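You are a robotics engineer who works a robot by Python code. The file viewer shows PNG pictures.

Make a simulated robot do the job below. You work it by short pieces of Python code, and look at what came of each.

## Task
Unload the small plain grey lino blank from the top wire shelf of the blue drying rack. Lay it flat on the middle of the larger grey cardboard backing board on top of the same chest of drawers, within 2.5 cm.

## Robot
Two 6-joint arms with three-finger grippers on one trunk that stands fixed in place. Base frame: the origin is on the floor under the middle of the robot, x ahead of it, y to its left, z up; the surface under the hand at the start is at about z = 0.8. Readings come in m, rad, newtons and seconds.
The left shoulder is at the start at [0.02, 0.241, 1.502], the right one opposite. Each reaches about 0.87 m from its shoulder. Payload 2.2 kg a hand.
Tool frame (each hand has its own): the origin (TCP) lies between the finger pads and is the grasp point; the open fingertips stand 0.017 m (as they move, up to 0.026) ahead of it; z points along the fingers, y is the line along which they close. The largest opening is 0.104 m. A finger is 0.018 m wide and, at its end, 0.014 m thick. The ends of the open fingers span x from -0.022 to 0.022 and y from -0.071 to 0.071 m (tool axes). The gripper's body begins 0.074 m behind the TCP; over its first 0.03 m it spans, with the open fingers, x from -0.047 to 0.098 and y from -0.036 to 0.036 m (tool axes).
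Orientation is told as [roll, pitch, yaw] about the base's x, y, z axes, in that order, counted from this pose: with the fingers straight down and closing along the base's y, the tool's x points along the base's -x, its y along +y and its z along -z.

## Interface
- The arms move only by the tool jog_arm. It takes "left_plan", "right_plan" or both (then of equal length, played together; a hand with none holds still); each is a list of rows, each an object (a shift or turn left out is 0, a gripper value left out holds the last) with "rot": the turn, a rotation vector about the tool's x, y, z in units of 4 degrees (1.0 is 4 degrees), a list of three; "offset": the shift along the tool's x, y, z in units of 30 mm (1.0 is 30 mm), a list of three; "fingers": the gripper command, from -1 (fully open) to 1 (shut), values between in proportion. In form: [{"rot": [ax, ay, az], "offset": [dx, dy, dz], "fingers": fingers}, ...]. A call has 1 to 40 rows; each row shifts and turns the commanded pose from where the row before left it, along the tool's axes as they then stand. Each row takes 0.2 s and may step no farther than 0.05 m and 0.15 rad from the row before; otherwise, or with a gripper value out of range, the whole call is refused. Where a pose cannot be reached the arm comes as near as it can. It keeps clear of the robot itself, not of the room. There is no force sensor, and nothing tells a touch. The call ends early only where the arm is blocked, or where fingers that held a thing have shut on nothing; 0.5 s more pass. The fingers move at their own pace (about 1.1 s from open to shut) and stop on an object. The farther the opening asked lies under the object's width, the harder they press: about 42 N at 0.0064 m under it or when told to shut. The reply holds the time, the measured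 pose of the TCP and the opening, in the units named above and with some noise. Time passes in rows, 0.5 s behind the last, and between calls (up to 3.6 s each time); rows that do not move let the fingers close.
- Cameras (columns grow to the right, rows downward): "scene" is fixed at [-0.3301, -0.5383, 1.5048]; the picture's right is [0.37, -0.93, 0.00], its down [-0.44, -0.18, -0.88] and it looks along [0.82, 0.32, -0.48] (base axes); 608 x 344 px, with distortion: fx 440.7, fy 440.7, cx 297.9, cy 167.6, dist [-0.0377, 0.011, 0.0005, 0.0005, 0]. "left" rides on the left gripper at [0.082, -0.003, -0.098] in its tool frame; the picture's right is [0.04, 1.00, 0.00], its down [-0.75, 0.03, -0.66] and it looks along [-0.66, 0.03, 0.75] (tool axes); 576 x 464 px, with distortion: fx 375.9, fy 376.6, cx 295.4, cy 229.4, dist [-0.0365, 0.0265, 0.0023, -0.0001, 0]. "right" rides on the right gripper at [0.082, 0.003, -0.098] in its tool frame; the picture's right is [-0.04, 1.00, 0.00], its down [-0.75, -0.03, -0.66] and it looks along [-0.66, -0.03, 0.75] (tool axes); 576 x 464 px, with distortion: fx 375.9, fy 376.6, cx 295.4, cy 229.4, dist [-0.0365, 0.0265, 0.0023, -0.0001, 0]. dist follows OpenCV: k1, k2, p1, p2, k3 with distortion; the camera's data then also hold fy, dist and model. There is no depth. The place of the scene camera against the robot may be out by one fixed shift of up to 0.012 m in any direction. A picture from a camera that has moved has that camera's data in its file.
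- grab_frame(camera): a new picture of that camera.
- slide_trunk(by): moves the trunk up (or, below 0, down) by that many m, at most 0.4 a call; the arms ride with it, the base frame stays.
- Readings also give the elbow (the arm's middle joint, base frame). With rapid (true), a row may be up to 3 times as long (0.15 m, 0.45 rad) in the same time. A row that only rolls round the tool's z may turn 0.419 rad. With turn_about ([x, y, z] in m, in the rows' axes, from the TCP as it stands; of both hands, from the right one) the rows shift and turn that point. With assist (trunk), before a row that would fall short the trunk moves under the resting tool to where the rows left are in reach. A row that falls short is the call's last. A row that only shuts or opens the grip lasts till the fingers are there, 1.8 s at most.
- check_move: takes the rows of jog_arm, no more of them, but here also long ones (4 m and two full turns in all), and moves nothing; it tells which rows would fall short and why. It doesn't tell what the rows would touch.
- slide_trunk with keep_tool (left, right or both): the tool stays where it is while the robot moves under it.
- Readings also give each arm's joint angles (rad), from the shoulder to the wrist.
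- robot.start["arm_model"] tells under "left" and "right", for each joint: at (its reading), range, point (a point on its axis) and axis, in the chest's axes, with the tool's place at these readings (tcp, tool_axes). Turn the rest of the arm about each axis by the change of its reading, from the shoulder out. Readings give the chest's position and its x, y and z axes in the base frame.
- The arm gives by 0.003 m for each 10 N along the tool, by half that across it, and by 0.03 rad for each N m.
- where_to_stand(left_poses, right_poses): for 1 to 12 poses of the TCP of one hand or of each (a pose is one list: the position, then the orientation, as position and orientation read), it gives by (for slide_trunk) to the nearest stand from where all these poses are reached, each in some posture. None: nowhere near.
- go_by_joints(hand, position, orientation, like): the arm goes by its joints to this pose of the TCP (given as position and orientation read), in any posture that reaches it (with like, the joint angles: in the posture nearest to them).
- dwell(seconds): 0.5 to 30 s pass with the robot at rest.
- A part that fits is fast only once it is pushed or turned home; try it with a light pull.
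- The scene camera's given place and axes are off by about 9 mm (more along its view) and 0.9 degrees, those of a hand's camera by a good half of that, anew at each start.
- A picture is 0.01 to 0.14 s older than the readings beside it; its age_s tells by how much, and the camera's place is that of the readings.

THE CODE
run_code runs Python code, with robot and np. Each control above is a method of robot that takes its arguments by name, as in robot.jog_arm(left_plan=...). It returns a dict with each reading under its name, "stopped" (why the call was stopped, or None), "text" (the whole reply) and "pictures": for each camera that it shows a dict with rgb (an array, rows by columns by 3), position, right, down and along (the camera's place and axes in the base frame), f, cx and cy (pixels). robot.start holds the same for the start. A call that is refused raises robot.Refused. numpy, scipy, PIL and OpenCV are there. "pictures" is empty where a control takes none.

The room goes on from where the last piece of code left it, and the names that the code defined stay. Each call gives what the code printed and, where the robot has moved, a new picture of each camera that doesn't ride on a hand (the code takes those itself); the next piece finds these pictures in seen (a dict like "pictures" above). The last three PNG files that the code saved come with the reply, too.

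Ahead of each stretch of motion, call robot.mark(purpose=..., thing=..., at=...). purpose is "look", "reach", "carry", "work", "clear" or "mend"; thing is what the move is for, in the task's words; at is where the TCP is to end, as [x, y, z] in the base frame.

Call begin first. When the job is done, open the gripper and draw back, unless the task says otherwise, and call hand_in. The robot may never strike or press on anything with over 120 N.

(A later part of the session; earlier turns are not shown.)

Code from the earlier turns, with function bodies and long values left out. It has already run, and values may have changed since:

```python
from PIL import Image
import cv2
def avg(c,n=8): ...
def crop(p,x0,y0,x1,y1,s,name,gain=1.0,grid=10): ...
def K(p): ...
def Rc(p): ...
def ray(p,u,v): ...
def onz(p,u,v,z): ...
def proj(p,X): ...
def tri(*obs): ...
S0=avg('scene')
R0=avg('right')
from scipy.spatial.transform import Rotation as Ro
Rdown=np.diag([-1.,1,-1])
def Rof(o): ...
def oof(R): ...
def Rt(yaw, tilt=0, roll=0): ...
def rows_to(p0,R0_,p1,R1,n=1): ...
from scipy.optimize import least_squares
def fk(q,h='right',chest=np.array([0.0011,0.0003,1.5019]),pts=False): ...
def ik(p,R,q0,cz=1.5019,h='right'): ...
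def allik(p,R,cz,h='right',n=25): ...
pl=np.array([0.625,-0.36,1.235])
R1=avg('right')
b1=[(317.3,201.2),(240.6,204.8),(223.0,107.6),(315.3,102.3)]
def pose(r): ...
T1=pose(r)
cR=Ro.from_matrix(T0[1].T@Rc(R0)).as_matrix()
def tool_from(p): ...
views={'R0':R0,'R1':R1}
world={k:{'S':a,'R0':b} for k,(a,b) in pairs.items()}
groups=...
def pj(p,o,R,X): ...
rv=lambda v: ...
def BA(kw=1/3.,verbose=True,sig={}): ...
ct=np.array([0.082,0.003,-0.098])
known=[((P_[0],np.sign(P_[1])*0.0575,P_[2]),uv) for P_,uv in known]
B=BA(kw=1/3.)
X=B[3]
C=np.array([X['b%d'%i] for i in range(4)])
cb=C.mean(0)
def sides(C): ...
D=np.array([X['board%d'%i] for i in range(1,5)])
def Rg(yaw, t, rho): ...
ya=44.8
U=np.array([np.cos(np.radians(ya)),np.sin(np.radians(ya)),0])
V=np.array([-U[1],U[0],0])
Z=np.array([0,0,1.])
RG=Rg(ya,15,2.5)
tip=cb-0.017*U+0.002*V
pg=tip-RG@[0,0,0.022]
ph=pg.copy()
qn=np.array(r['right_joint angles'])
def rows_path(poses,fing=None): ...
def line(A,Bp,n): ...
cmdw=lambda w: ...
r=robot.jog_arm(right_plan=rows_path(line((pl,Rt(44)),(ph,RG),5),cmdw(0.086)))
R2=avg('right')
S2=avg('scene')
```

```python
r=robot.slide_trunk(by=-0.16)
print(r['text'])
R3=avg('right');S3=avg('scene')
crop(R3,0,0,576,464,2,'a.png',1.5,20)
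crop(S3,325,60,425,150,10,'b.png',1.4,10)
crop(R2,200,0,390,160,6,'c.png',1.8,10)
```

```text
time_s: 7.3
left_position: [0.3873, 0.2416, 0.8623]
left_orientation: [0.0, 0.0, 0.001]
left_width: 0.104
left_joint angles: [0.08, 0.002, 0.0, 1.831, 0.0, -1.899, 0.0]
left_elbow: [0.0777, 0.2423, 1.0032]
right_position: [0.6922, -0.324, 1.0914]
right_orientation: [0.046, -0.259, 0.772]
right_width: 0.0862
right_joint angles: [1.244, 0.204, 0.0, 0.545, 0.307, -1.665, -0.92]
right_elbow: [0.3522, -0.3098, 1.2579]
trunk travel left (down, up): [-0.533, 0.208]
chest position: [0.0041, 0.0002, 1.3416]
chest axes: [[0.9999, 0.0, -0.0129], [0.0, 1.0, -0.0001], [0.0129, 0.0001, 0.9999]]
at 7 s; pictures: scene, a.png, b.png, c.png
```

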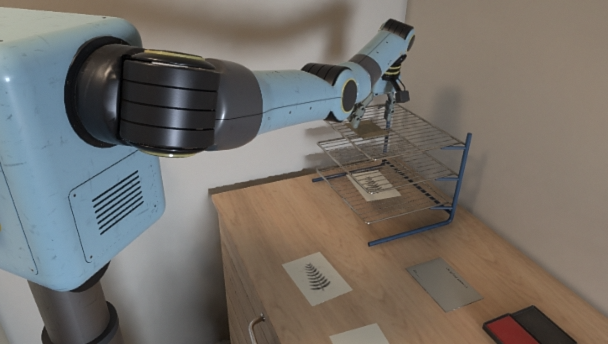

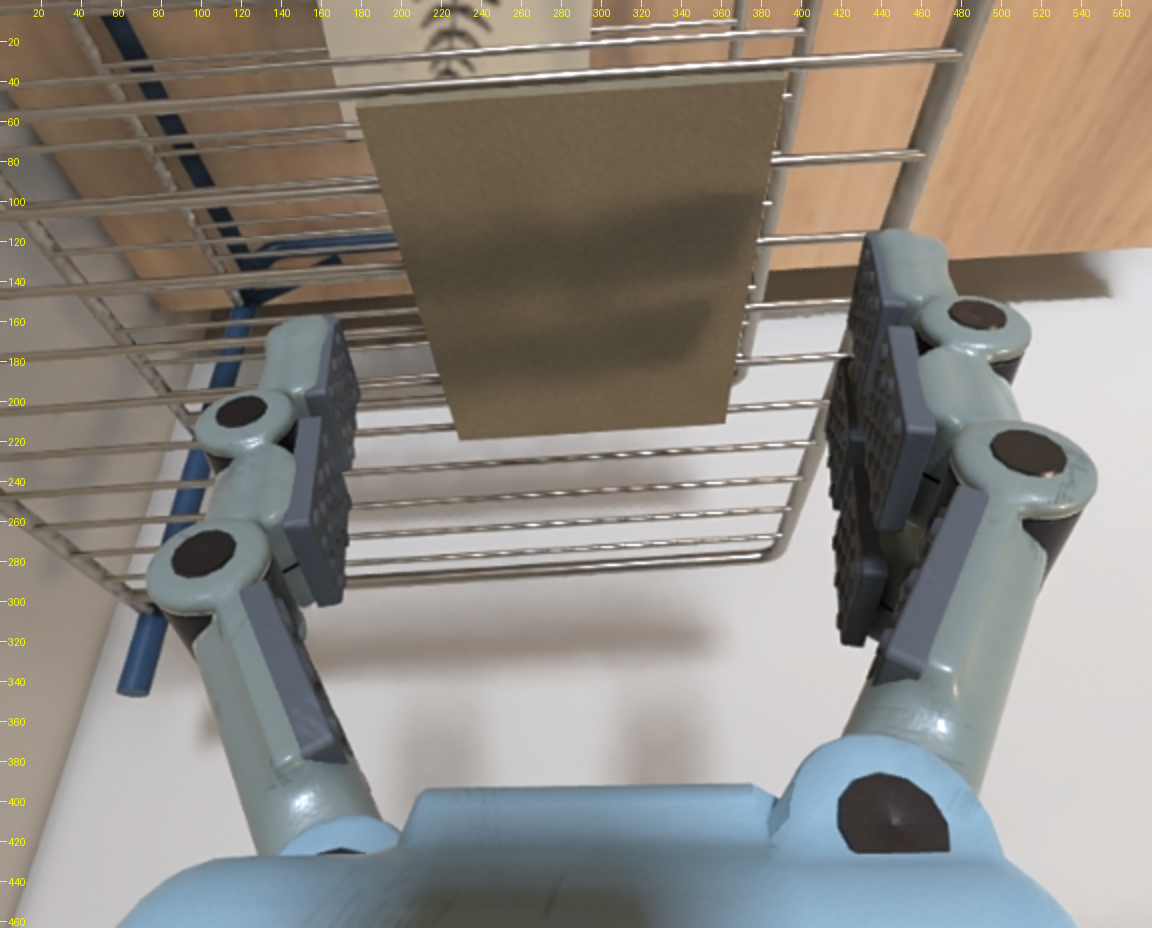

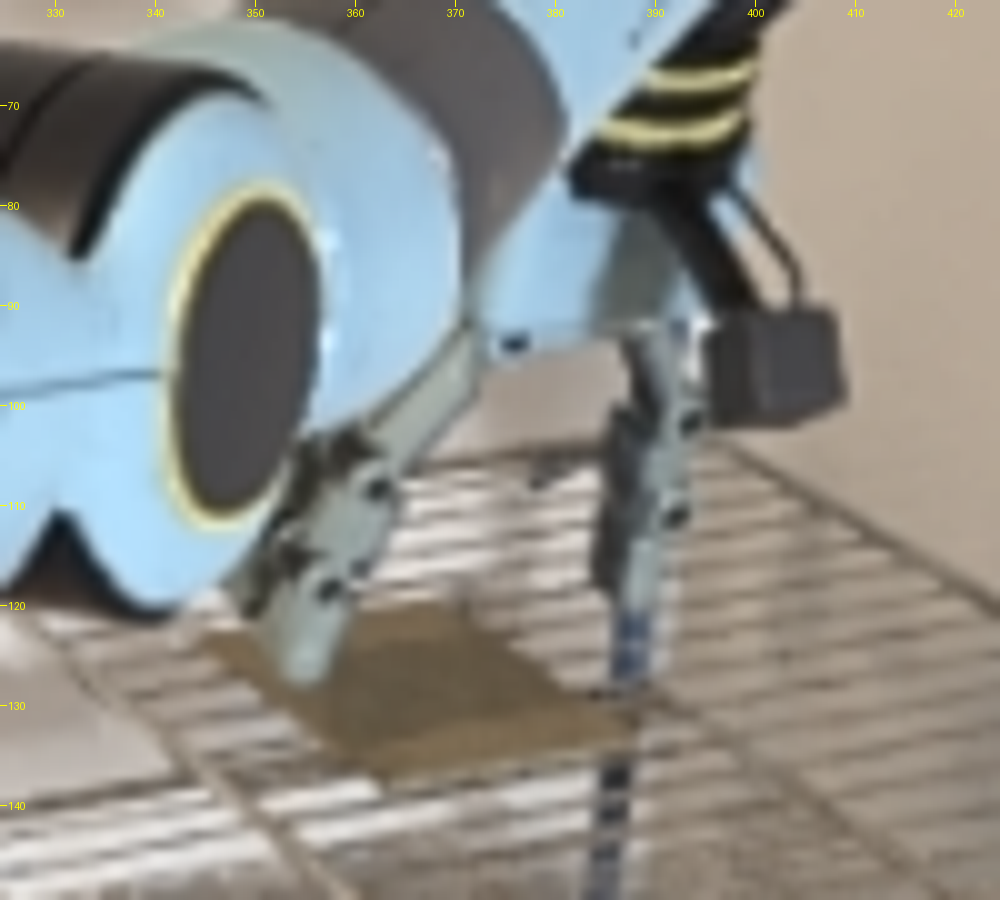

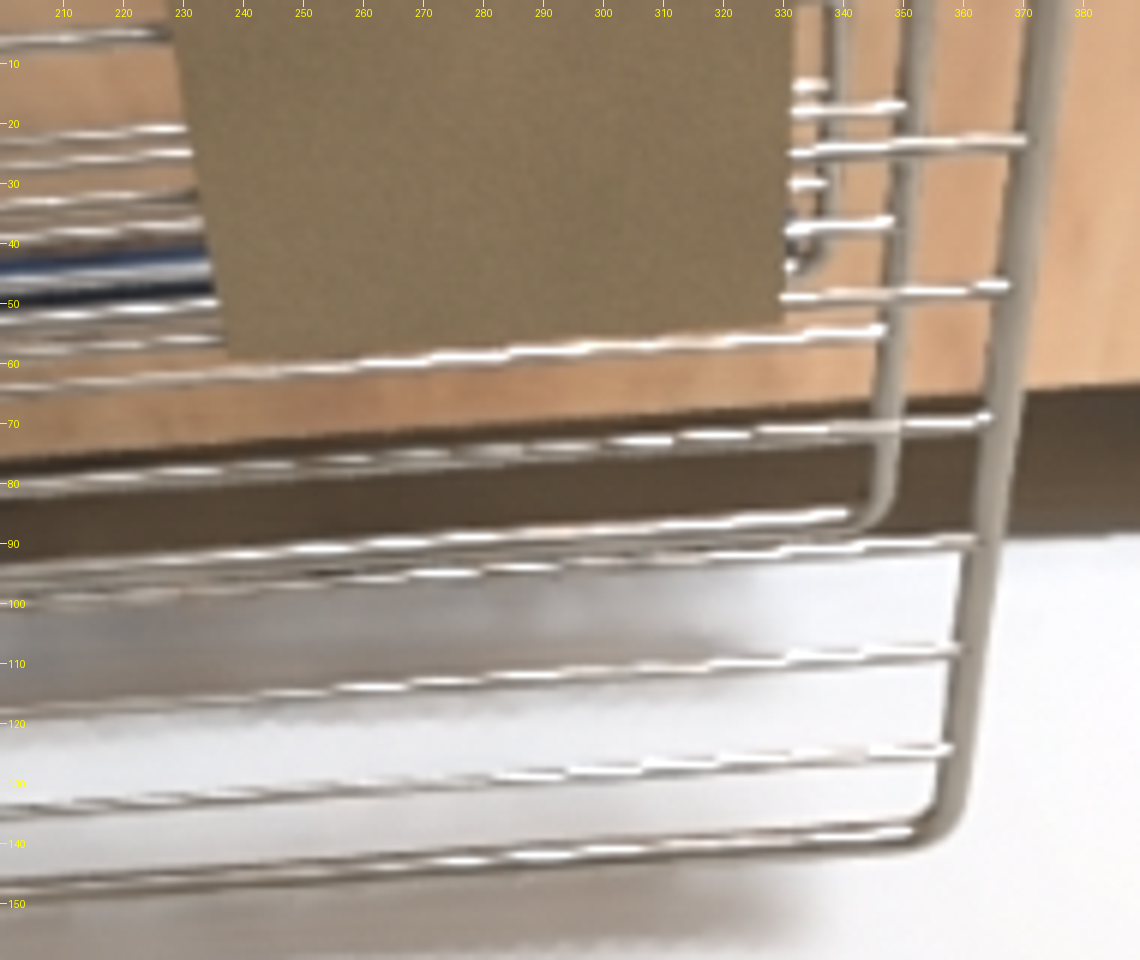

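```python
def tiles(p,cs,name,h=14,s=14,gain=1.8,ncol=3):
    ims=[crop(p,int(x)-h,int(y)-h,int(x)+h,int(y)+h,s,'/tmp/t.jpg',gain,5) for x,y in cs]
    W=2*h*s+4;out=Image.new('RGB',(W*ncol,W*((len(ims)+ncol-1)//ncol)))
    for i,im in enumerate(ims): out.paste(im,(W*(i%ncol),W*(i//ncol)))
    out.save(name)
tiles(R3,[(362,210),(229,219),(177,52),(391,38),(387,276),(66,344)],'a.png')
tiles(R3,[(167,160),(177,195),(434,118),(424,160),(422,180),(414,212)],'b.png',gain=2.2)
tiles(R3,[(478,27),(459,77),(174,66),(165,129)],'c.png',ncol=2)
```

```text
at 7 s; pictures: a.png, b.png, c.png
```

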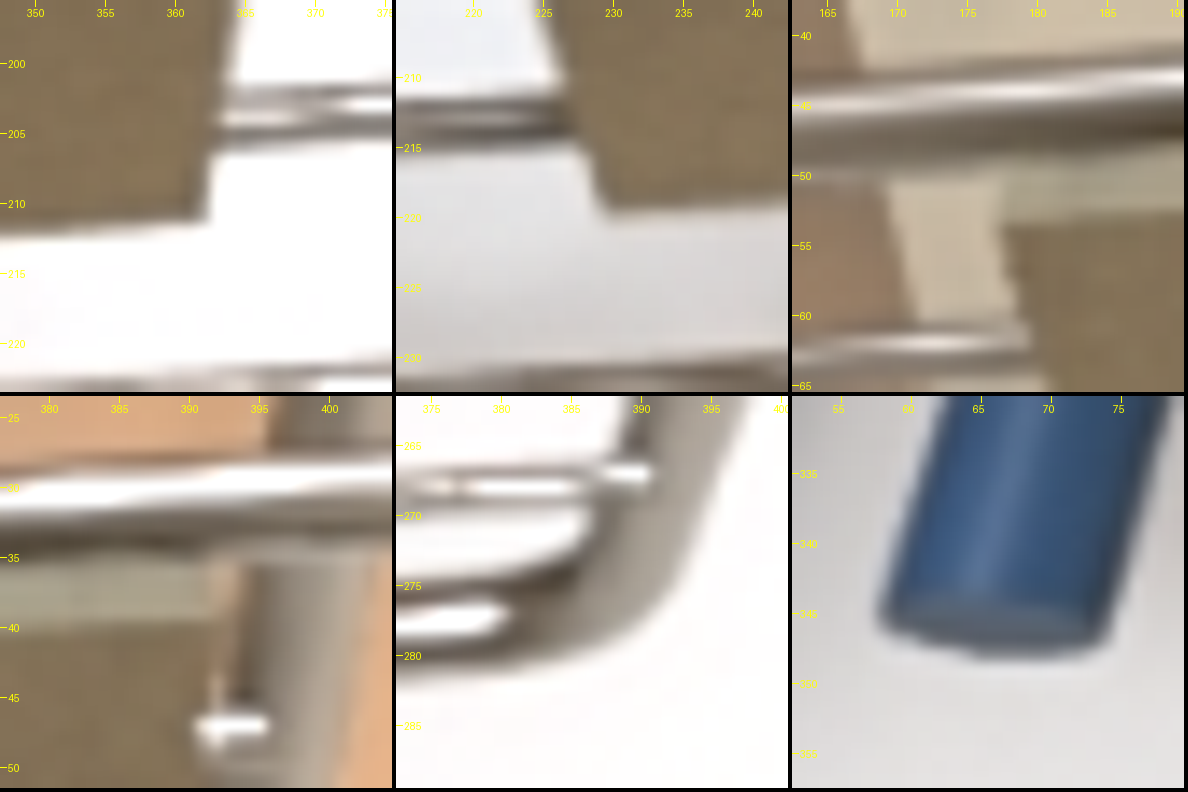

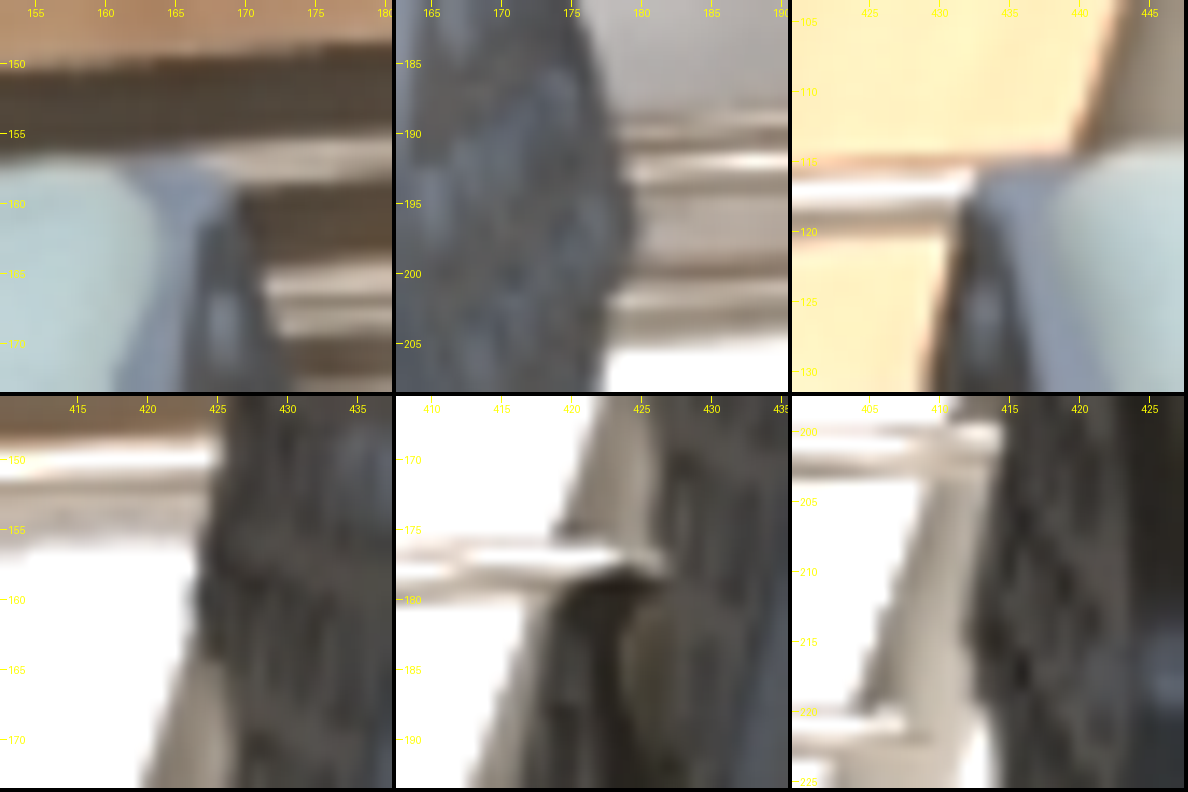

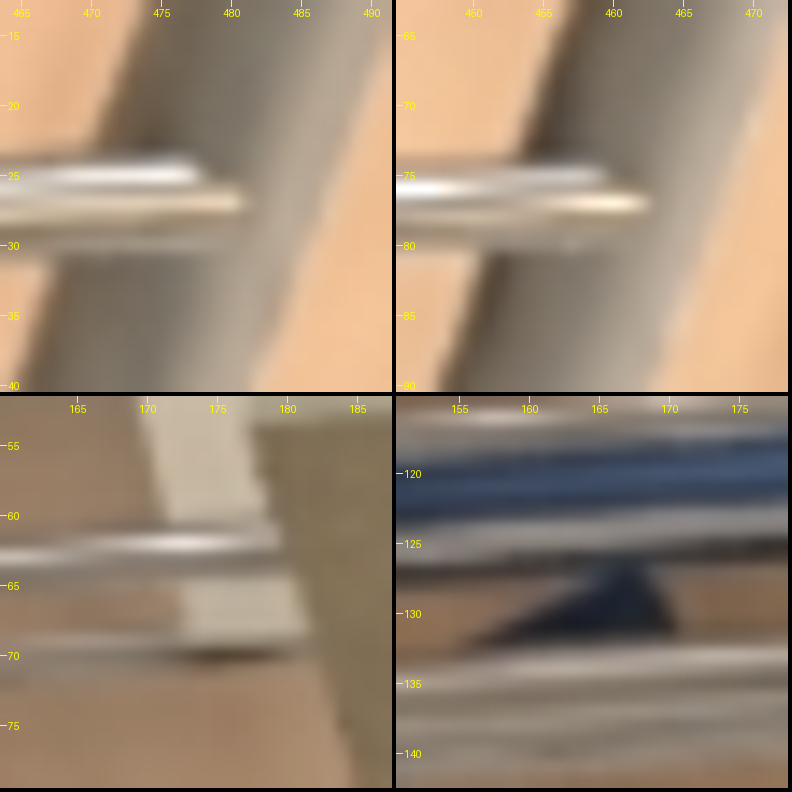

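```python
views['R2']=R2;views['R3']=R3
b3=[(362.2,211.2),(229.2,220.1),(177.0,53.5),(391.9,39.2)]
for i in range(4): world['b%d'%i]['R3']=b3[i]
world['b0']['R2']=(329.8,53.2);world['b1']['R2']=(237.2,59.2)
world['top front far']['R2']=(355.8,137.5);world['top front far']['R3']=(387.5,275.8)
world['mid front far']['R2']=(344.8,85.8)
world['far post']={'S':(391.3,90.3),'R3':(66,346),'R2':(109,192.5)}
world['chest corner']={'S':(211,194.7),'R2':(528.5,54)}
groups[1].append('chest corner')
B=BA(sig={'b0':.3,'b1':.3,'b2':.3,'b3':.3})
cams,(cc,cC),tl,X,Y=B
C=np.array([X['b%d'%i] for i in range(4)]);cb=C.mean(0)
D=np.array([X['board%d'%i] for i in range(1,5)]);print(cb,sides(C),D.mean(0),sides(D))
def mk(p,o,R): q=dict(p);q['position']=o;q['right'],q['down'],q['along']=R.T;return q
HC=mk(R0,cc,cC);W3=mk(R0,*cams['R3'])
def onx(uv,x): o,d=ray(HC,*uv);return o+d*(x-o[0])/d[0]
print('open tips',[onx(uv,P_[0]) for P_,uv in known])
tips=[onx(uv,x) for uv,x in (((168.5,157),.009),((179.5,196),-.009),((432,115),.022),((423,160),.004),((419.5,177.5),-.004),((412,215),-.022))]
print(np.array(tips))
print('dots',onx((488,156.7),Y['f_dist'][0]),onx((513.5,225.5),Y['f_dist'][0]),onx((120,205),Y['t_dist'][0]),onx((101,276.5),Y['t_dist'][0]),onx((446,410),Y['f_dist'][0]))
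F=np.array([U,V,Z])
print('tool',tl['R3'][0],oof(tl['R3'][1]),tool_from(R3)[0])
print('tips rel blank',np.array([F@(tl['R3'][0]+tl['R3'][1]@t-cb) for t in tips]))
print('wires',np.array([F@(onz(W3,*uv,cb[2]-.004)-cb) for uv in ((470,27),(452,77.3),(422,117.8),(415,150),(412,178),(405,201),(163,47))]))
for th in (.002,.003,.004): print(th,proj(W3,C[2]-th*Z),proj(W3,C[3]-th*Z))
```

```text
cost 26.957609001255644 [-0.0114 -0.0036  0.0048 -0.0102  0.0057  0.0096 -0.0057 -0.001   0.
 -0.0015 -0.0044 -0.0055] [0.0031 0.0018 0.0021 0.0019 0.0019 0.0022 0.0006 0.0004 0.0009 0.002
 0.0019 0.002 ]
('print back far', 'R0', array([1.2534, 1.3262]))
('mid front far', 'S', array([-1.009 , -0.5649]))
((-0.009, np.float64(-0.0575), 0.017), '', array([1.6426, 1.6837]))
((0.022, np.float64(0.0575), 0.017), '', array([-1.5983, -1.2616]))
((0.004, np.float64(0.0575), 0.017), '', array([-1.9998, -0.5488]))
((-0.004, np.float64(0.0575), 0.017), '', array([-2.2595,  0.1154]))
foot tip [ 0.5391 -0.3814  0.8047] [0.002  0.0013 0.0032]
post top [ 0.7243 -0.564   1.065 ] [0.01   0.0014 0.0056]
top front near [ 0.555  -0.3684  1.0349] [0.0018 0.0011 0.0019]
mid front near [ 0.556  -0.3668  0.9433] [0.0022 0.0013 0.0028]
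low front near [ 0.5552 -0.3671  0.8545] [0.0028 0.0015 0.004 ]
top front far [ 0.7652 -0.1557  1.0349] [0.0011 0.0014 0.0015]
print back near [ 0.7135 -0.4235  0.8581] [0.0014 0.0011 0.0021]
print front near [ 0.647  -0.3432  0.8584] [0.0012 0.001  0.002 ]
print back far [ 0.828  -0.3313  0.8576] [0.002  0.0013 0.0022]
board1 [ 0.4915 -0.4813  0.7993] [0.0016 0.0011 0.0028]
board2 [ 0.5659 -0.5551  0.7993] [0.0021 0.0013 0.0029]
board3 [ 0.4615 -0.6596  0.7993] [0.0017 0.0015 0.0029]
board4 [ 0.3872 -0.5859  0.7991] [0.0014 0.0012 0.0029]
pr1 [ 0.4717 -0.2721  0.7977] [0.0014 0.0015 0.0027]
pr2 [ 0.3914 -0.2058  0.7978] [0.0011 0.0017 0.0027]
pr3 [ 0.378  -0.385   0.7975] [0.0012 0.0011 0.0027]
b0 [ 0.7182 -0.2475  1.0415] [0.0008 0.0009 0.0012]
b1 [ 0.771  -0.3004  1.0417] [0.0009 0.0009 0.0012]
b2 [ 0.7011 -0.3705  1.0414] [0.0009 0.0007 0.0013]
b3 [ 0.6486 -0.3176  1.0404] [0.0007 0.0008 0.0013]
mid front far [ 0.767  -0.1534  0.9435] [0.0015 0.0019 0.0027]
far foot [ 0.7798 -0.1377  0.8047] [0.0021 0.002  0.0032]
far strut mid [ 0.8932 -0.3004  0.9477] [0.0035 0.0016 0.0035]
far strut low [ 0.9002 -0.2976  0.8525] [0.0037 0.0017 0.0042]
far strut top [ 0.904  -0.2974  1.0271] [0.0045 0.0018 0.0038]
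far post [ 0.9655 -0.3217  1.0658] [0.0025 0.0012 0.0016]
chest corner [0.5938 0.1138 0.7972] [0.0015 0.0026 0.0026]
{'f_dist': array([ 0.021 ,  0.0629, -0.0109]), 'f_mid': array([ 0.021 ,  0.0533, -0.0395]), 't_dist': array([ 0.008 , -0.0628, -0.0109]), 't_mid': array([ 0.0081, -0.0534, -0.0393])}
[ 0.7097 -0.309   1.0412] (array([0.0747, 0.099 , 0.0745, 0.0988]), array([ -45.0529, -134.9091,  134.7297,   45.1857])) [ 0.4765 -0.5705  0.7992] (array([0.1048, 0.1477, 0.1047, 0.1477]), array([ -44.7489, -134.9787,  135.2511,   45.0878]))
open tips [array([ 0.009 , -0.0578,  0.0168]), array([-0.009 , -0.0585,  0.0181]), array([0.022 , 0.0577, 0.016 ]), array([0.004 , 0.0581, 0.0166]), array([-0.004 ,  0.0583,  0.017 ])]
[[ 0.009  -0.0458  0.0204]
 [-0.009  -0.0463  0.0213]
 [ 0.022   0.0455  0.0195]
 [ 0.004   0.0462  0.021 ]
 [-0.004   0.0465  0.0216]
 [-0.022   0.0466  0.0212]]
dots [ 0.021   0.0543 -0.0061] [ 0.021   0.0485 -0.0354] [ 0.008  -0.0544 -0.0061] [ 0.008  -0.0488 -0.0356] [ 0.021   0.0217 -0.0748]
tool [ 0.6941 -0.3242  1.0902] [ 0.0443 -0.2598  0.7726] [ 0.6944 -0.3241  1.0904]
tips rel blank [[-0.0252 -0.0446  0.025 ]
 [-0.0075 -0.0452  0.0287]
 [-0.0382  0.0467  0.0265]
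 [-0.0204  0.0474  0.0297]
 [-0.0125  0.0476  0.0312]
 [ 0.0048  0.0475  0.0361]]
wires [[-0.0505  0.065  -0.004 ]
 [-0.0306  0.0648 -0.004 ]
 [-0.0111  0.0576 -0.004 ]
 [ 0.0082  0.059  -0.004 ]
 [ 0.0285  0.0621 -0.004 ]
 [ 0.0479  0.0625 -0.004 ]
 [-0.0498 -0.0429 -0.004 ]]
0.002 [[177.8091  50.2899]] [[390.8351  36.0833]]
0.003 [[178.1693  48.7057]] [[390.2652  34.5723]]
0.004 [[178.5265  47.1353]] [[389.7002  33.0744]]
at 7 s; pictures: none, as the robot has not moved
```

```python
pc=ph+np.array([0,0,-0.16])
pg=pc+np.array([0,0,-0.0287])-0.001*U
rows=rows_path(line((pc,RG),(pg,RG),4))
t=robot.check_move(right_plan=rows)['text'];print(t)
assert 'every row' in t
robot.mark(purpose='reach',thing='grey lino blank',at=pg.tolist())
r=robot.jog_arm(right_plan=rows);print(r['text'],pg)
R4=avg('right');S4=avg('scene')
def camw(p):
    t,R=tool_from(p);return mk(p,t+R@cc,R@cC)
print(tool_from(R4)[0],proj(camw(R4),C))
crop(R4,80,30,520,330,3,'a.png',1.8,20)
crop(S4,325,70,425,160,10,'b.png',1.4,10)
```

```text
every row is in reach
time_s: 8.4
left_position: [0.3872, 0.2417, 0.8619]
left_orientation: [0.0, 0.0, 0.001]
left_width: 0.104
left_joint angles: [0.08, 0.002, 0.0, 1.829, 0.0, -1.897, 0.0]
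left_elbow: [0.0777, 0.2423, 1.0032]
right_position: [0.6919, -0.3251, 1.0637]
right_orientation: [0.05, -0.26, 0.772]
right_width: 0.0862
right_joint angles: [1.223, 0.206, 0.0, 0.504, 0.314, -1.607, -0.937]
right_elbow: [0.3491, -0.3118, 1.2492]
right joints allow a turn about the tool's z of: [3.84, -1.92]
trunk travel left (down, up): [-0.533, 0.208]
chest position: [0.004, 0.0003, 1.3416]
chest axes: [[0.9999, 0.0, -0.0128], [0.0, 1.0, -0.0001], [0.0128, 0.0001, 0.9999]] [ 0.6922 -0.3256  1.0613]
[ 0.6935 -0.3237  1.0649] [[367.7997 249.6462]
 [225.1777 259.8008]
 [163.7021 100.3849]
 [405.8955  83.204 ]]
at 8 s; pictures: scene, a.png, b.png
```

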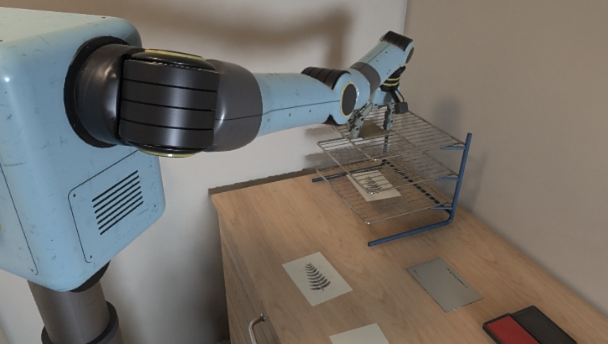

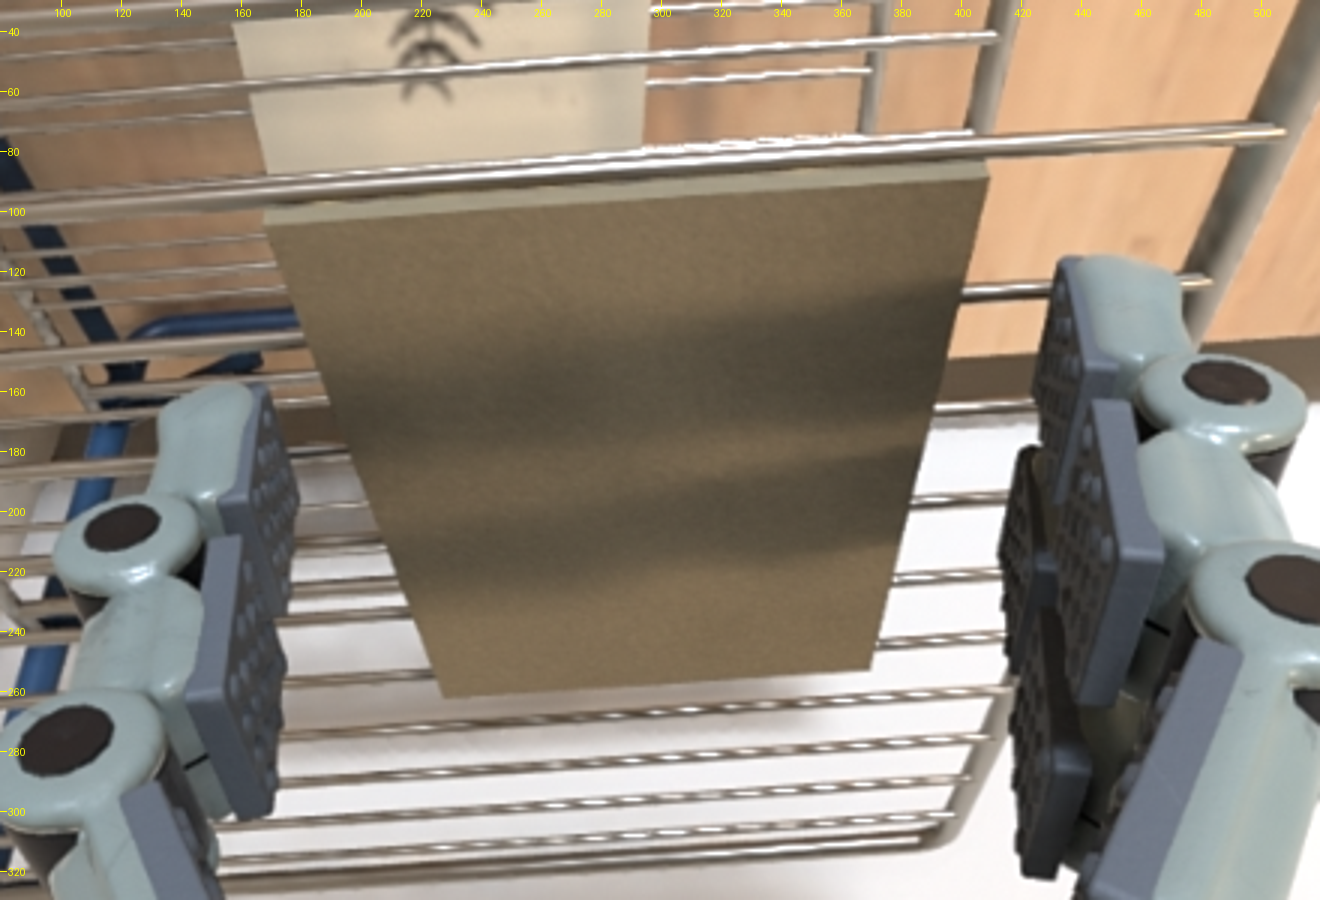

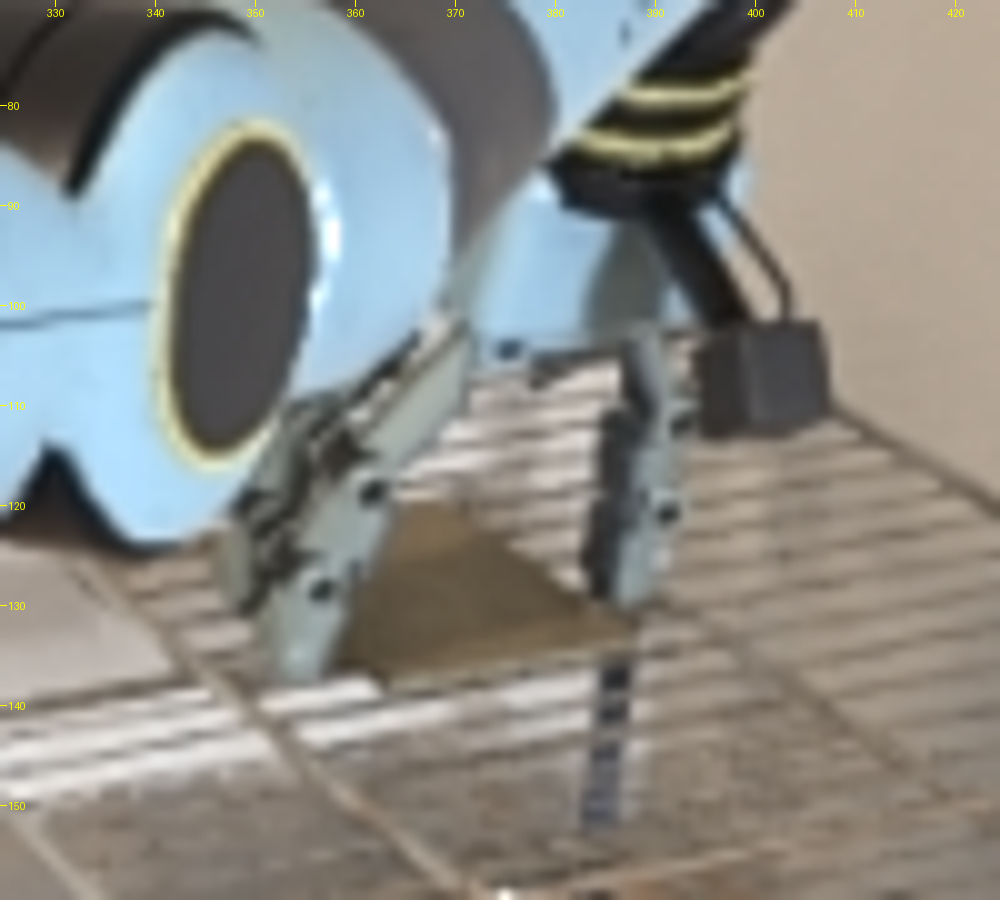

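```python
from scipy.ndimage import map_coordinates
def edge(p,a,b,w=3,lo=.08,hi=.92):
    a=np.array(a,float);b=np.array(b,float);d=(b-a)/np.linalg.norm(b-a);n=np.array([-d[1],d[0]]);pts=[]
    ts=np.arange(-w,w+.01,.25)
    for s in np.linspace(lo,hi,80):
        c=a+(b-a)*s;Q=c+ts[:,None]*n
        v=np.stack([map_coordinates(p['rgb'][...,k],[Q[:,1],Q[:,0]],order=1) for k in range(3)],1)
        g=np.linalg.norm(np.diff(v,axis=0),axis=1);g=np.maximum(g-.4*g.max(),0);tm=(ts[1:]+ts[:-1])/2
        pts.append(c+n*(g@tm)/g.sum())
    l=cv2.fitLine(np.array(pts,np.float32),cv2.DIST_L1,0,.01,.01).ravel();return l
def quad(p,q,w=3):
    L=[edge(p,q[i],q[(i+1)%4],w) for i in range(4)];out=[]
    for i in range(4):
        a,b=L[i-1],L[i];t=np.linalg.solve(np.array([a[:2],-b[:2]]).T,b[2:]-a[2:]);out.append(a[2:]+t[0]*a[:2])
    return np.array(out,float)
q3=quad(R3,b3,2.5);q4=quad(R4,[(369.5,252.5),(226.7,261.7),(167.3,104.8),(408.7,88.3)],2.5);q1_=quad(R1,b1,1.5);print(q3,q4,q1_)
def pnp(q,L=.1,W=.075):
    M=np.array([[L/2,W/2,0],[L/2,-W/2,0],[-L/2,-W/2,0],[-L/2,W/2,0]])
    f=lambda x:np.ravel([pj(R0,x[:3]+rv(x[3:])@F@RG@cc,rv(x[3:])@F@RG@cC,m)-uv for m,uv in zip(M,q)])
    s=least_squares(f,[-.02,0,.03,0,0,0]);return s.x[:3],rv(s.x[3:])@F@RG,np.degrees(s.x[3:]),np.abs(s.fun).max()
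for q in (q1_,q3,q4):
    t,R,a,e=pnp(q);print(t,a,e,'\n',np.array([t+R@x for x in tips[:4]]))
def shift(A,Bq,x0,y0,x1,y1):
    a=A['rgb'][y0:y1,x0:x1].mean(2).astype(np.float32);b=Bq['rgb'][y0:y1,x0:x1].mean(2).astype(np.float32)
    return cv2.findTransformECC(a,b,np.eye(2,3,dtype=np.float32),cv2.MOTION_TRANSLATION,(3,100,1e-6),None,1)[1][:,2]
print('rack',shift(S3,S4,360,152,385,168),shift(S3,S4,460,126,478,150),'fingers',shift(R3,R4,470,147,508,168),shift(R3,R4,103,195,138,217))
ch=np.array(r['chest axes']).T
T,Rk=fk(r['right_joint angles'],chest=np.zeros(3));print(ch@T+r['chest position'],oof(ch@Rk))
```

```text
[[362.8448 211.4111]
 [228.9928 220.1108]
 [176.7609  53.0445]
 [392.873   38.9432]] [[369.6142 253.0388]
 [227.3846 262.4189]
 [166.6673 104.4094]
 [409.8586  88.2083]] [[317.856  201.8106]
 [240.9699 204.8397]
 [222.8944 107.163 ]
 [315.2347 101.3979]]
[-0.094   0.025   0.1955] [-2.5887 15.3534 -0.9436] 0.2894266603437927 
 [[-0.1041 -0.0206  0.1754]
 [-0.0861 -0.0215  0.1744]
 [-0.1151  0.0709  0.176 ]
 [-0.0971  0.0712  0.1744]]
[-0.0222  0.0006  0.0493] [-0.289   0.1773 -0.3132] 0.5025354501947277 
 [[-0.0259 -0.0443  0.0256]
 [-0.0083 -0.045   0.0292]
 [-0.0382  0.0471  0.0267]
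 [-0.0204  0.0476  0.0298]]
[-0.0233  0.0004  0.0229] [-0.0791  0.1818 -0.2437] 0.011995866598738303 
 [[-0.027  -0.0444 -0.0011]
 [-0.0093 -0.0451  0.0026]
 [-0.0394  0.047   0.0004]
 [-0.0216  0.0475  0.0035]]
rack [0.0188 0.0253] [0.0068 0.0201] fingers [0.1297 0.0463] [-0.0572  0.0368]
[ 0.6928 -0.3251  1.0644] [ 0.0486 -0.2608  0.7712]
at 8 s; pictures: none, as the robot has not moved
```

```python
pg2=pg+np.array([0,0,-0.002])
g=cmdw(0.0695)
rows=rows_path([(pg,RG),(pg2,RG),(pg2,RG)],[cmdw(0.086),g])
r=robot.jog_arm(right_plan=rows);print(r['text'],pg2)
R5=avg('right');S5=avg('scene')
print('rack',shift(S3,S5,360,152,385,168),shift(S3,S5,460,126,478,150))
crop(R5,80,30,520,330,3,'a.png',1.8,20)
crop(S5,325,70,425,160,10,'b.png',1.4,10)
```

```text
time_s: 9.3
left_position: [0.3864, 0.2416, 0.8618]
left_orientation: [0.0, -0.002, 0.001]
left_width: 0.104
left_joint angles: [0.08, 0.002, 0.0, 1.829, 0.0, -1.897, 0.0]
left_elbow: [0.0777, 0.2423, 1.0032]
right_position: [0.6899, -0.3237, 1.0659]
right_orientation: [0.059, -0.261, 0.772]
right_width: 0.0712
right_joint angles: [1.236, 0.206, 0.0, 0.48, 0.318, -1.607, -0.941]
right_elbow: [0.3517, -0.3109, 1.255]
right joints allow a turn about the tool's z of: [3.84, -1.92]
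trunk travel left (down, up): [-0.533, 0.208]
chest position: [0.0013, 0.0013, 1.3418]
chest axes: [[0.9999, 0.0, -0.0114], [0.0, 1.0, -0.0008], [0.0114, 0.0008, 0.9999]] [ 0.6922 -0.3256  1.0593]
rack [ 0.0367 -0.0566] [ 0.125  -0.0556]
at 9 s; pictures: scene, a.png, b.png
```

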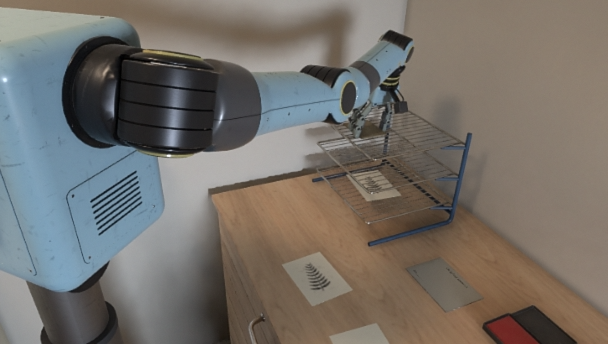

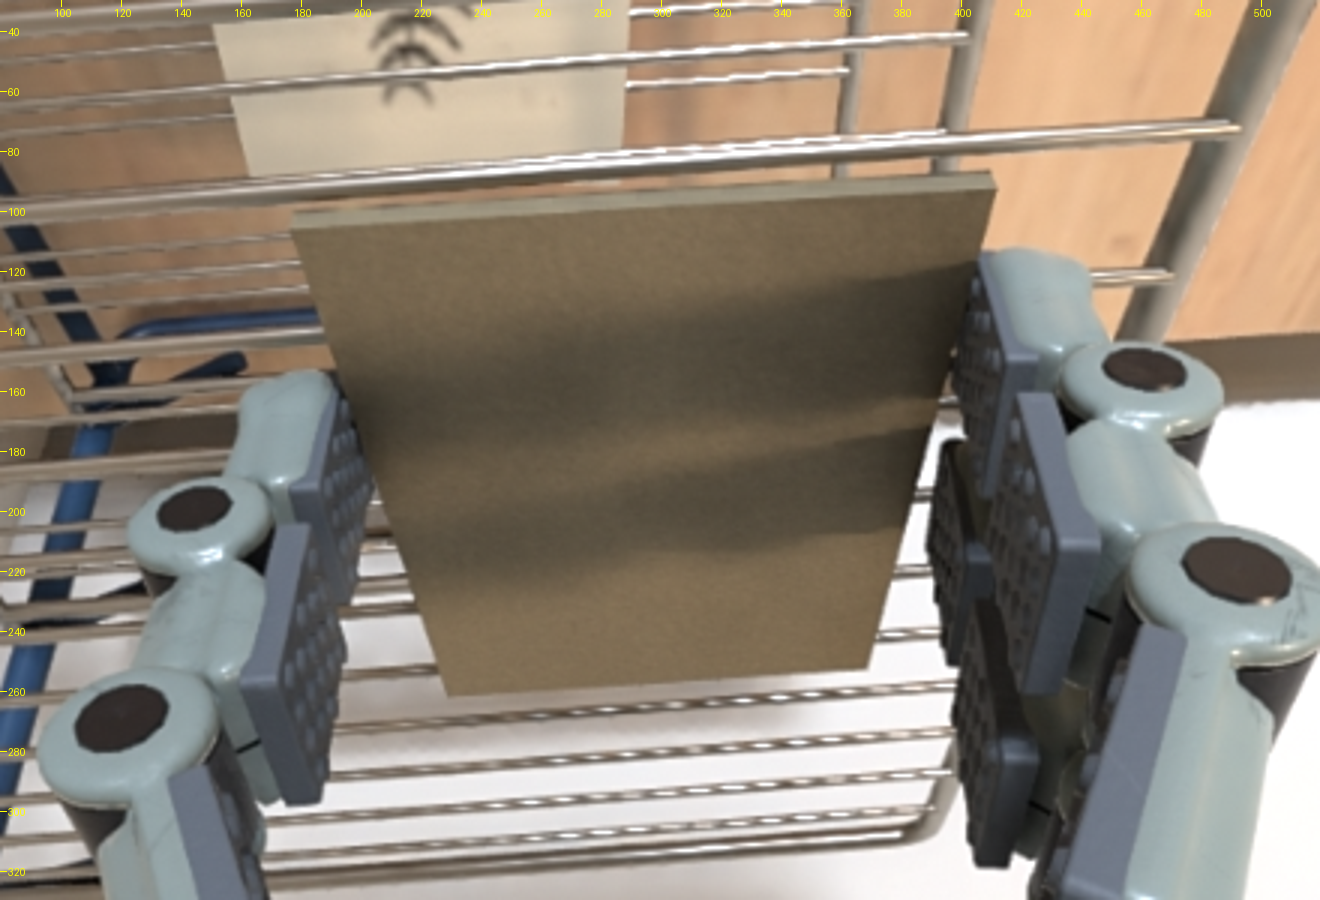

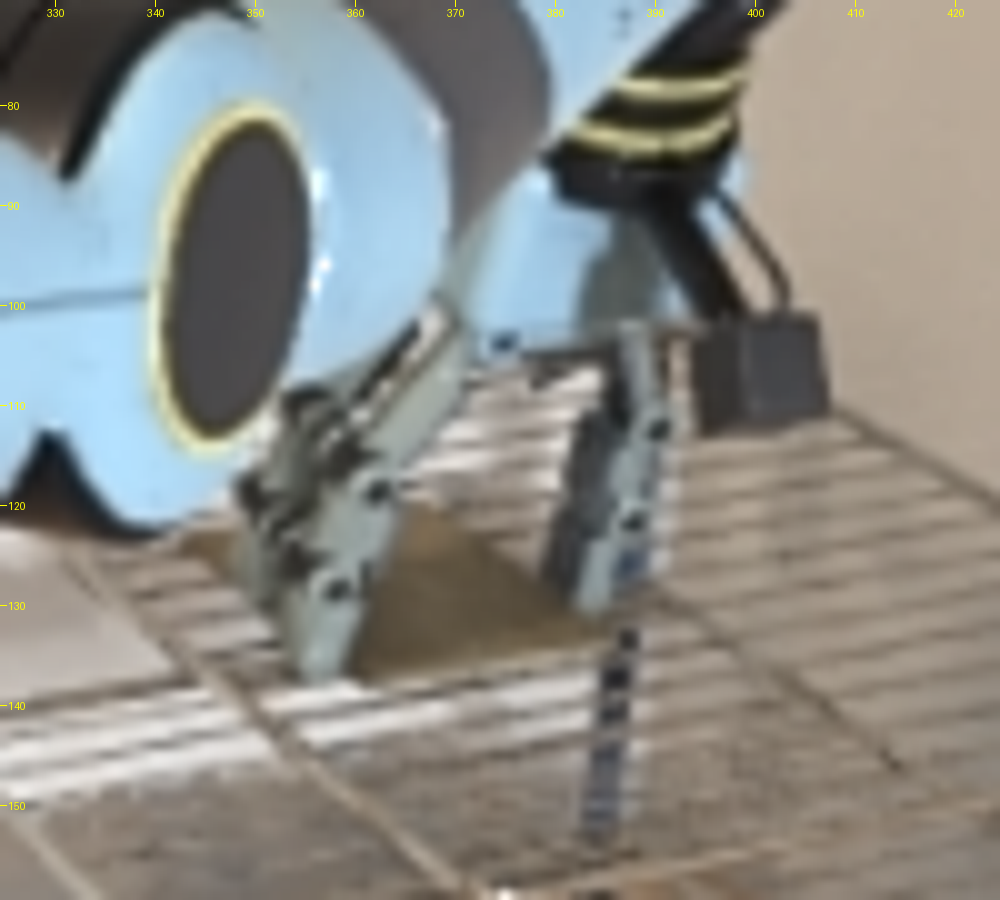

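```python
db=D.mean(0)
pplace=db+(pg2-cb);pplace[2]=db[2]+0.027
robot.mark(purpose='carry',thing='grey lino blank',at=pplace.tolist())
pu=pg2+np.array([0,0,0.045])-0.005*U
r=robot.jog_arm(right_plan=rows_path(line((pg2,RG),(pu,RG),5)));print(r['text'],pu)
R6=avg('right');S6=avg('scene')
print('rack',shift(S3,S6,360,152,385,168),shift(S3,S6,460,126,478,150))
crop(R6,80,30,520,330,3,'a.png',1.8,20)
crop(S6,325,60,425,150,10,'b.png',1.4,10)
```

```text
time_s: 10.7
left_position: [0.3876, 0.241, 0.8606]
left_orientation: [0.0, 0.0, 0.001]
left_width: 0.104
left_joint angles: [0.08, 0.0, 0.0, 1.829, -0.002, -1.897, 0.0]
left_elbow: [0.0782, 0.2411, 1.0026]
right_position: [0.6895, -0.3305, 1.1047]
right_orientation: [0.043, -0.263, 0.773]
right_width: 0.0712
right_joint angles: [1.229, 0.216, 0.0, 0.62, 0.318, -1.721, -0.911]
right_elbow: [0.3471, -0.3157, 1.254]
right joints allow a turn about the tool's z of: [3.84, -2.094]
trunk travel left (down, up): [-0.533, 0.208]
chest position: [0.0035, -0.0004, 1.3415]
chest axes: [[0.9999, 0.0, -0.0131], [0.0, 1.0, 0.0001], [0.0131, -0.0001, 0.9999]] [ 0.6887 -0.3291  1.1043]
rack [ 0.0188 -0.1027] [ 0.0537 -0.0938]
at 11 s; pictures: scene, a.png, b.png
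```

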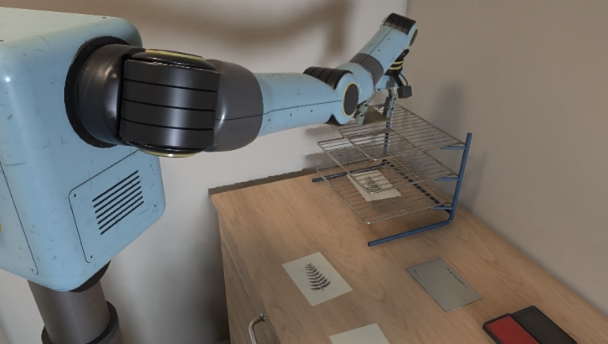

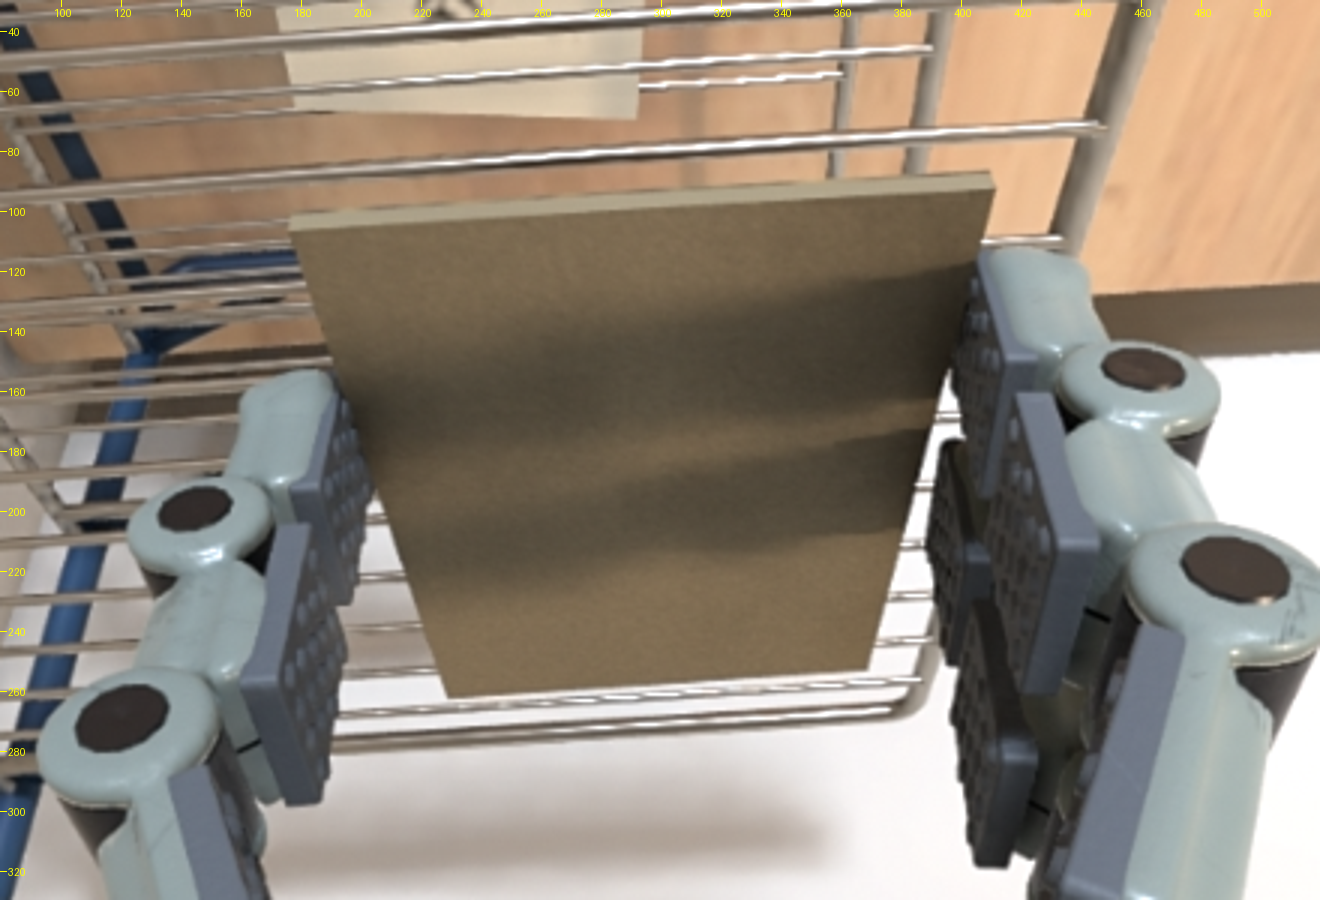

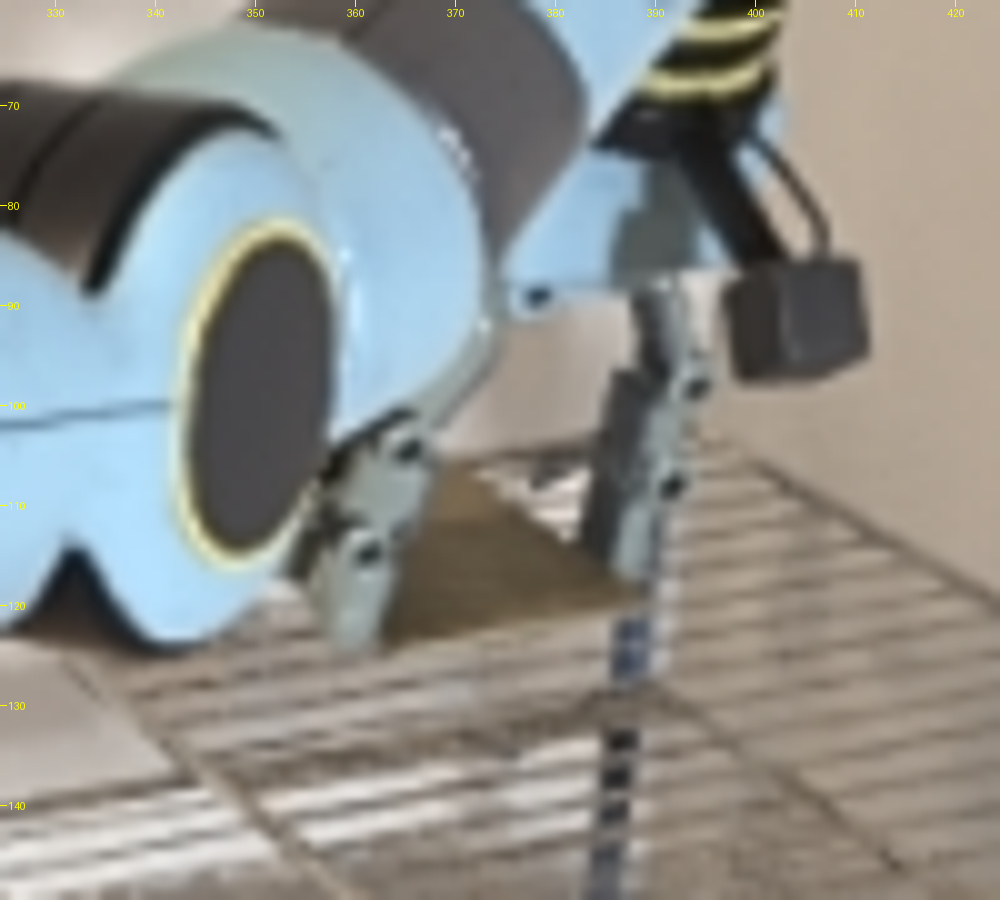

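```python
q6=quad(R6,[(368.5,252.7),(228.2,262),(175.7,106.2),(411,92.3)],2.5);print(q6)
t,R,a,e=pnp(q6);print(t,a,e)
bt=-R.T@t;bR=R.T   # blank top centre and axes in tool frame
print('ink',tri((S0,483,326),(R0,151,53)),tri((S0,533,306),(R0,128,92)),tri((S0,483,326),(R0,180,10)),tri((S0,508,314),(R0,151,53)))
RP=Rg(45.0,15,2.6)
print('blank attitude',np.degrees(Ro.from_matrix(RP@bR).as_euler('xyz')))
pplace=db+np.array([0,0,.003])-RP@bt;print(pplace)
pre=pplace+np.array([0,0,0.025])
# Bezier: level out of the rack, then down
P0_,P3_=pu,pre;P1_=pu+(pre-pu)*[.8,.8,0]+[0,0,.01];P2_=np.array([pre[0],pre[1],pu[2]+.03])
ss=np.linspace(0,1,400)[:,None];cv=(1-ss)**3*P0_+3*(1-ss)**2*ss*P1_+3*(1-ss)*ss**2*P2_+ss**3*P3_
L=np.r_[0,np.cumsum(np.linalg.norm(np.diff(cv,axis=0),axis=1))];n=20;s=np.linspace(0,1,n+1);s=.15*s+.85*(3*s**2-2*s**3)
w=Ro.from_matrix(RG.T@RP).as_rotvec()
path=[(np.array([np.interp(k*L[-1],L,cv[:,j]) for j in range(3)]),RG@rv(w*k)) for k in s]
q=np.array(r['right_joint angles'])
for p_,R_ in path:
    q,e=ik(p_,R_,q,1.3415);print(F@(p_+R_@bt),q,round(e,4))
rows=rows_path(path);print(L[-1],robot.check_move(right_plan=rows)['text'])
crop(S6,390,235,608,344,5,'a.png',1.5,10)
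```

```text
[[368.6756 253.0613]
 [228.8766 262.8203]
 [174.6202 106.2148]
 [412.0049  92.0398]]
[-0.0256 -0.0012  0.0244] [0.5618 0.4118 0.6274] 0.27838617775211105
ink (array([ 0.4036, -0.6831,  0.8027]), [0.0276, 0.0276]) (array([ 0.4551, -0.7486,  0.8255]), [0.0001, 0.0001]) (array([ 0.3604, -0.6534,  0.8279]), [0.0008, 0.0008]) (array([ 0.4046, -0.6987,  0.834 ]), [0.0012, 0.0012])
blank attitude [-0.4596 -0.4137 44.3739]
[ 0.4588 -0.5892  0.8265]
[ 0.2825 -0.7181  1.0801] [ 1.2354  0.2153  0.      0.578   0.3143 -1.7007 -0.9158] 0.0
[ 0.2752 -0.7185  1.0803] [ 1.2091  0.2273  0.      0.6302  0.3262 -1.728  -0.9138] 0.0
[ 0.2617 -0.7194  1.0808] [ 1.1678  0.25    0.      0.7113  0.3484 -1.7705 -0.9113] 0.0
[ 0.2428 -0.7206  1.0816] [ 1.1192  0.2832  0.      0.8042  0.3811 -1.8191 -0.9093] 0.0
[ 0.219  -0.7222  1.0825] [ 1.0675  0.3271  0.      0.8988  0.425  -1.8676 -0.9074] 0.0
[ 0.1911 -0.724   1.0836] [ 1.0148  0.3819  0.      0.9889  0.4808 -1.9117 -0.9052] 0.0
[ 0.1598 -0.726   1.0845] [ 0.9611  0.4474  0.      1.0705  0.5493 -1.9476 -0.9024] 0.0
[ 0.1258 -0.7283  1.0848] [ 0.9057  0.5234  0.      1.1409  0.63   -1.9716 -0.8995] 0.0
[ 0.0897 -0.7306  1.0836] [ 0.8462  0.6088  0.      1.1979  0.7216 -1.9794 -0.8985] 0.0
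[ 0.0525 -0.733   1.0793] [ 0.7785  0.7011  0.      1.2392  0.8209 -1.9659 -0.9027] 0.0
[ 0.0159 -0.7354  1.0687] [ 0.6975  0.7936  0.      1.262   0.921  -1.9247 -0.9169] 0.0
[-0.0157 -0.7375  1.0477] [ 0.6041  0.8692  0.      1.2623  1.0052 -1.854  -0.9455] 0.0
[-0.0374 -0.7389  1.0173] [ 0.5189  0.9063  0.      1.239   1.0515 -1.7706 -0.9865] 0.0
[-0.0498 -0.7397  0.9834] [ 0.46    0.9062  0.      1.1975  1.06   -1.6944 -1.0336] 0.0
[-0.0567 -0.7401  0.95  ] [ 0.4273  0.8842  0.      1.1427  1.0453 -1.6294 -1.0834] 0.0
[-0.0604 -0.7403  0.9188] [ 0.4147  0.8525  0.      1.0782  1.0195 -1.5728 -1.1343] 0.0
[-0.0624 -0.7405  0.8909] [ 0.4167  0.8185  0.      1.0076  0.9907 -1.5224 -1.1845] 0.0
[-0.0633 -0.7405  0.8671] [ 0.4282  0.7871  0.      0.9354  0.9634 -1.4776 -1.2318] 0.0
[-0.0637 -0.7405  0.8481] [ 0.4447  0.7609  0.      0.8678  0.9404 -1.4394 -1.2735] 0.0
[-0.0638 -0.7405  0.8346] [ 0.461   0.7419  0.      0.8127  0.9235 -1.4103 -1.3059] 0.0
[-0.0639 -0.7405  0.8272] [ 0.4719  0.7315  0.      0.7798  0.9141 -1.3935 -1.3248] 0.0
0.5383070873029622 every row is in reach
at 11 s; pictures: scene, a.png
```

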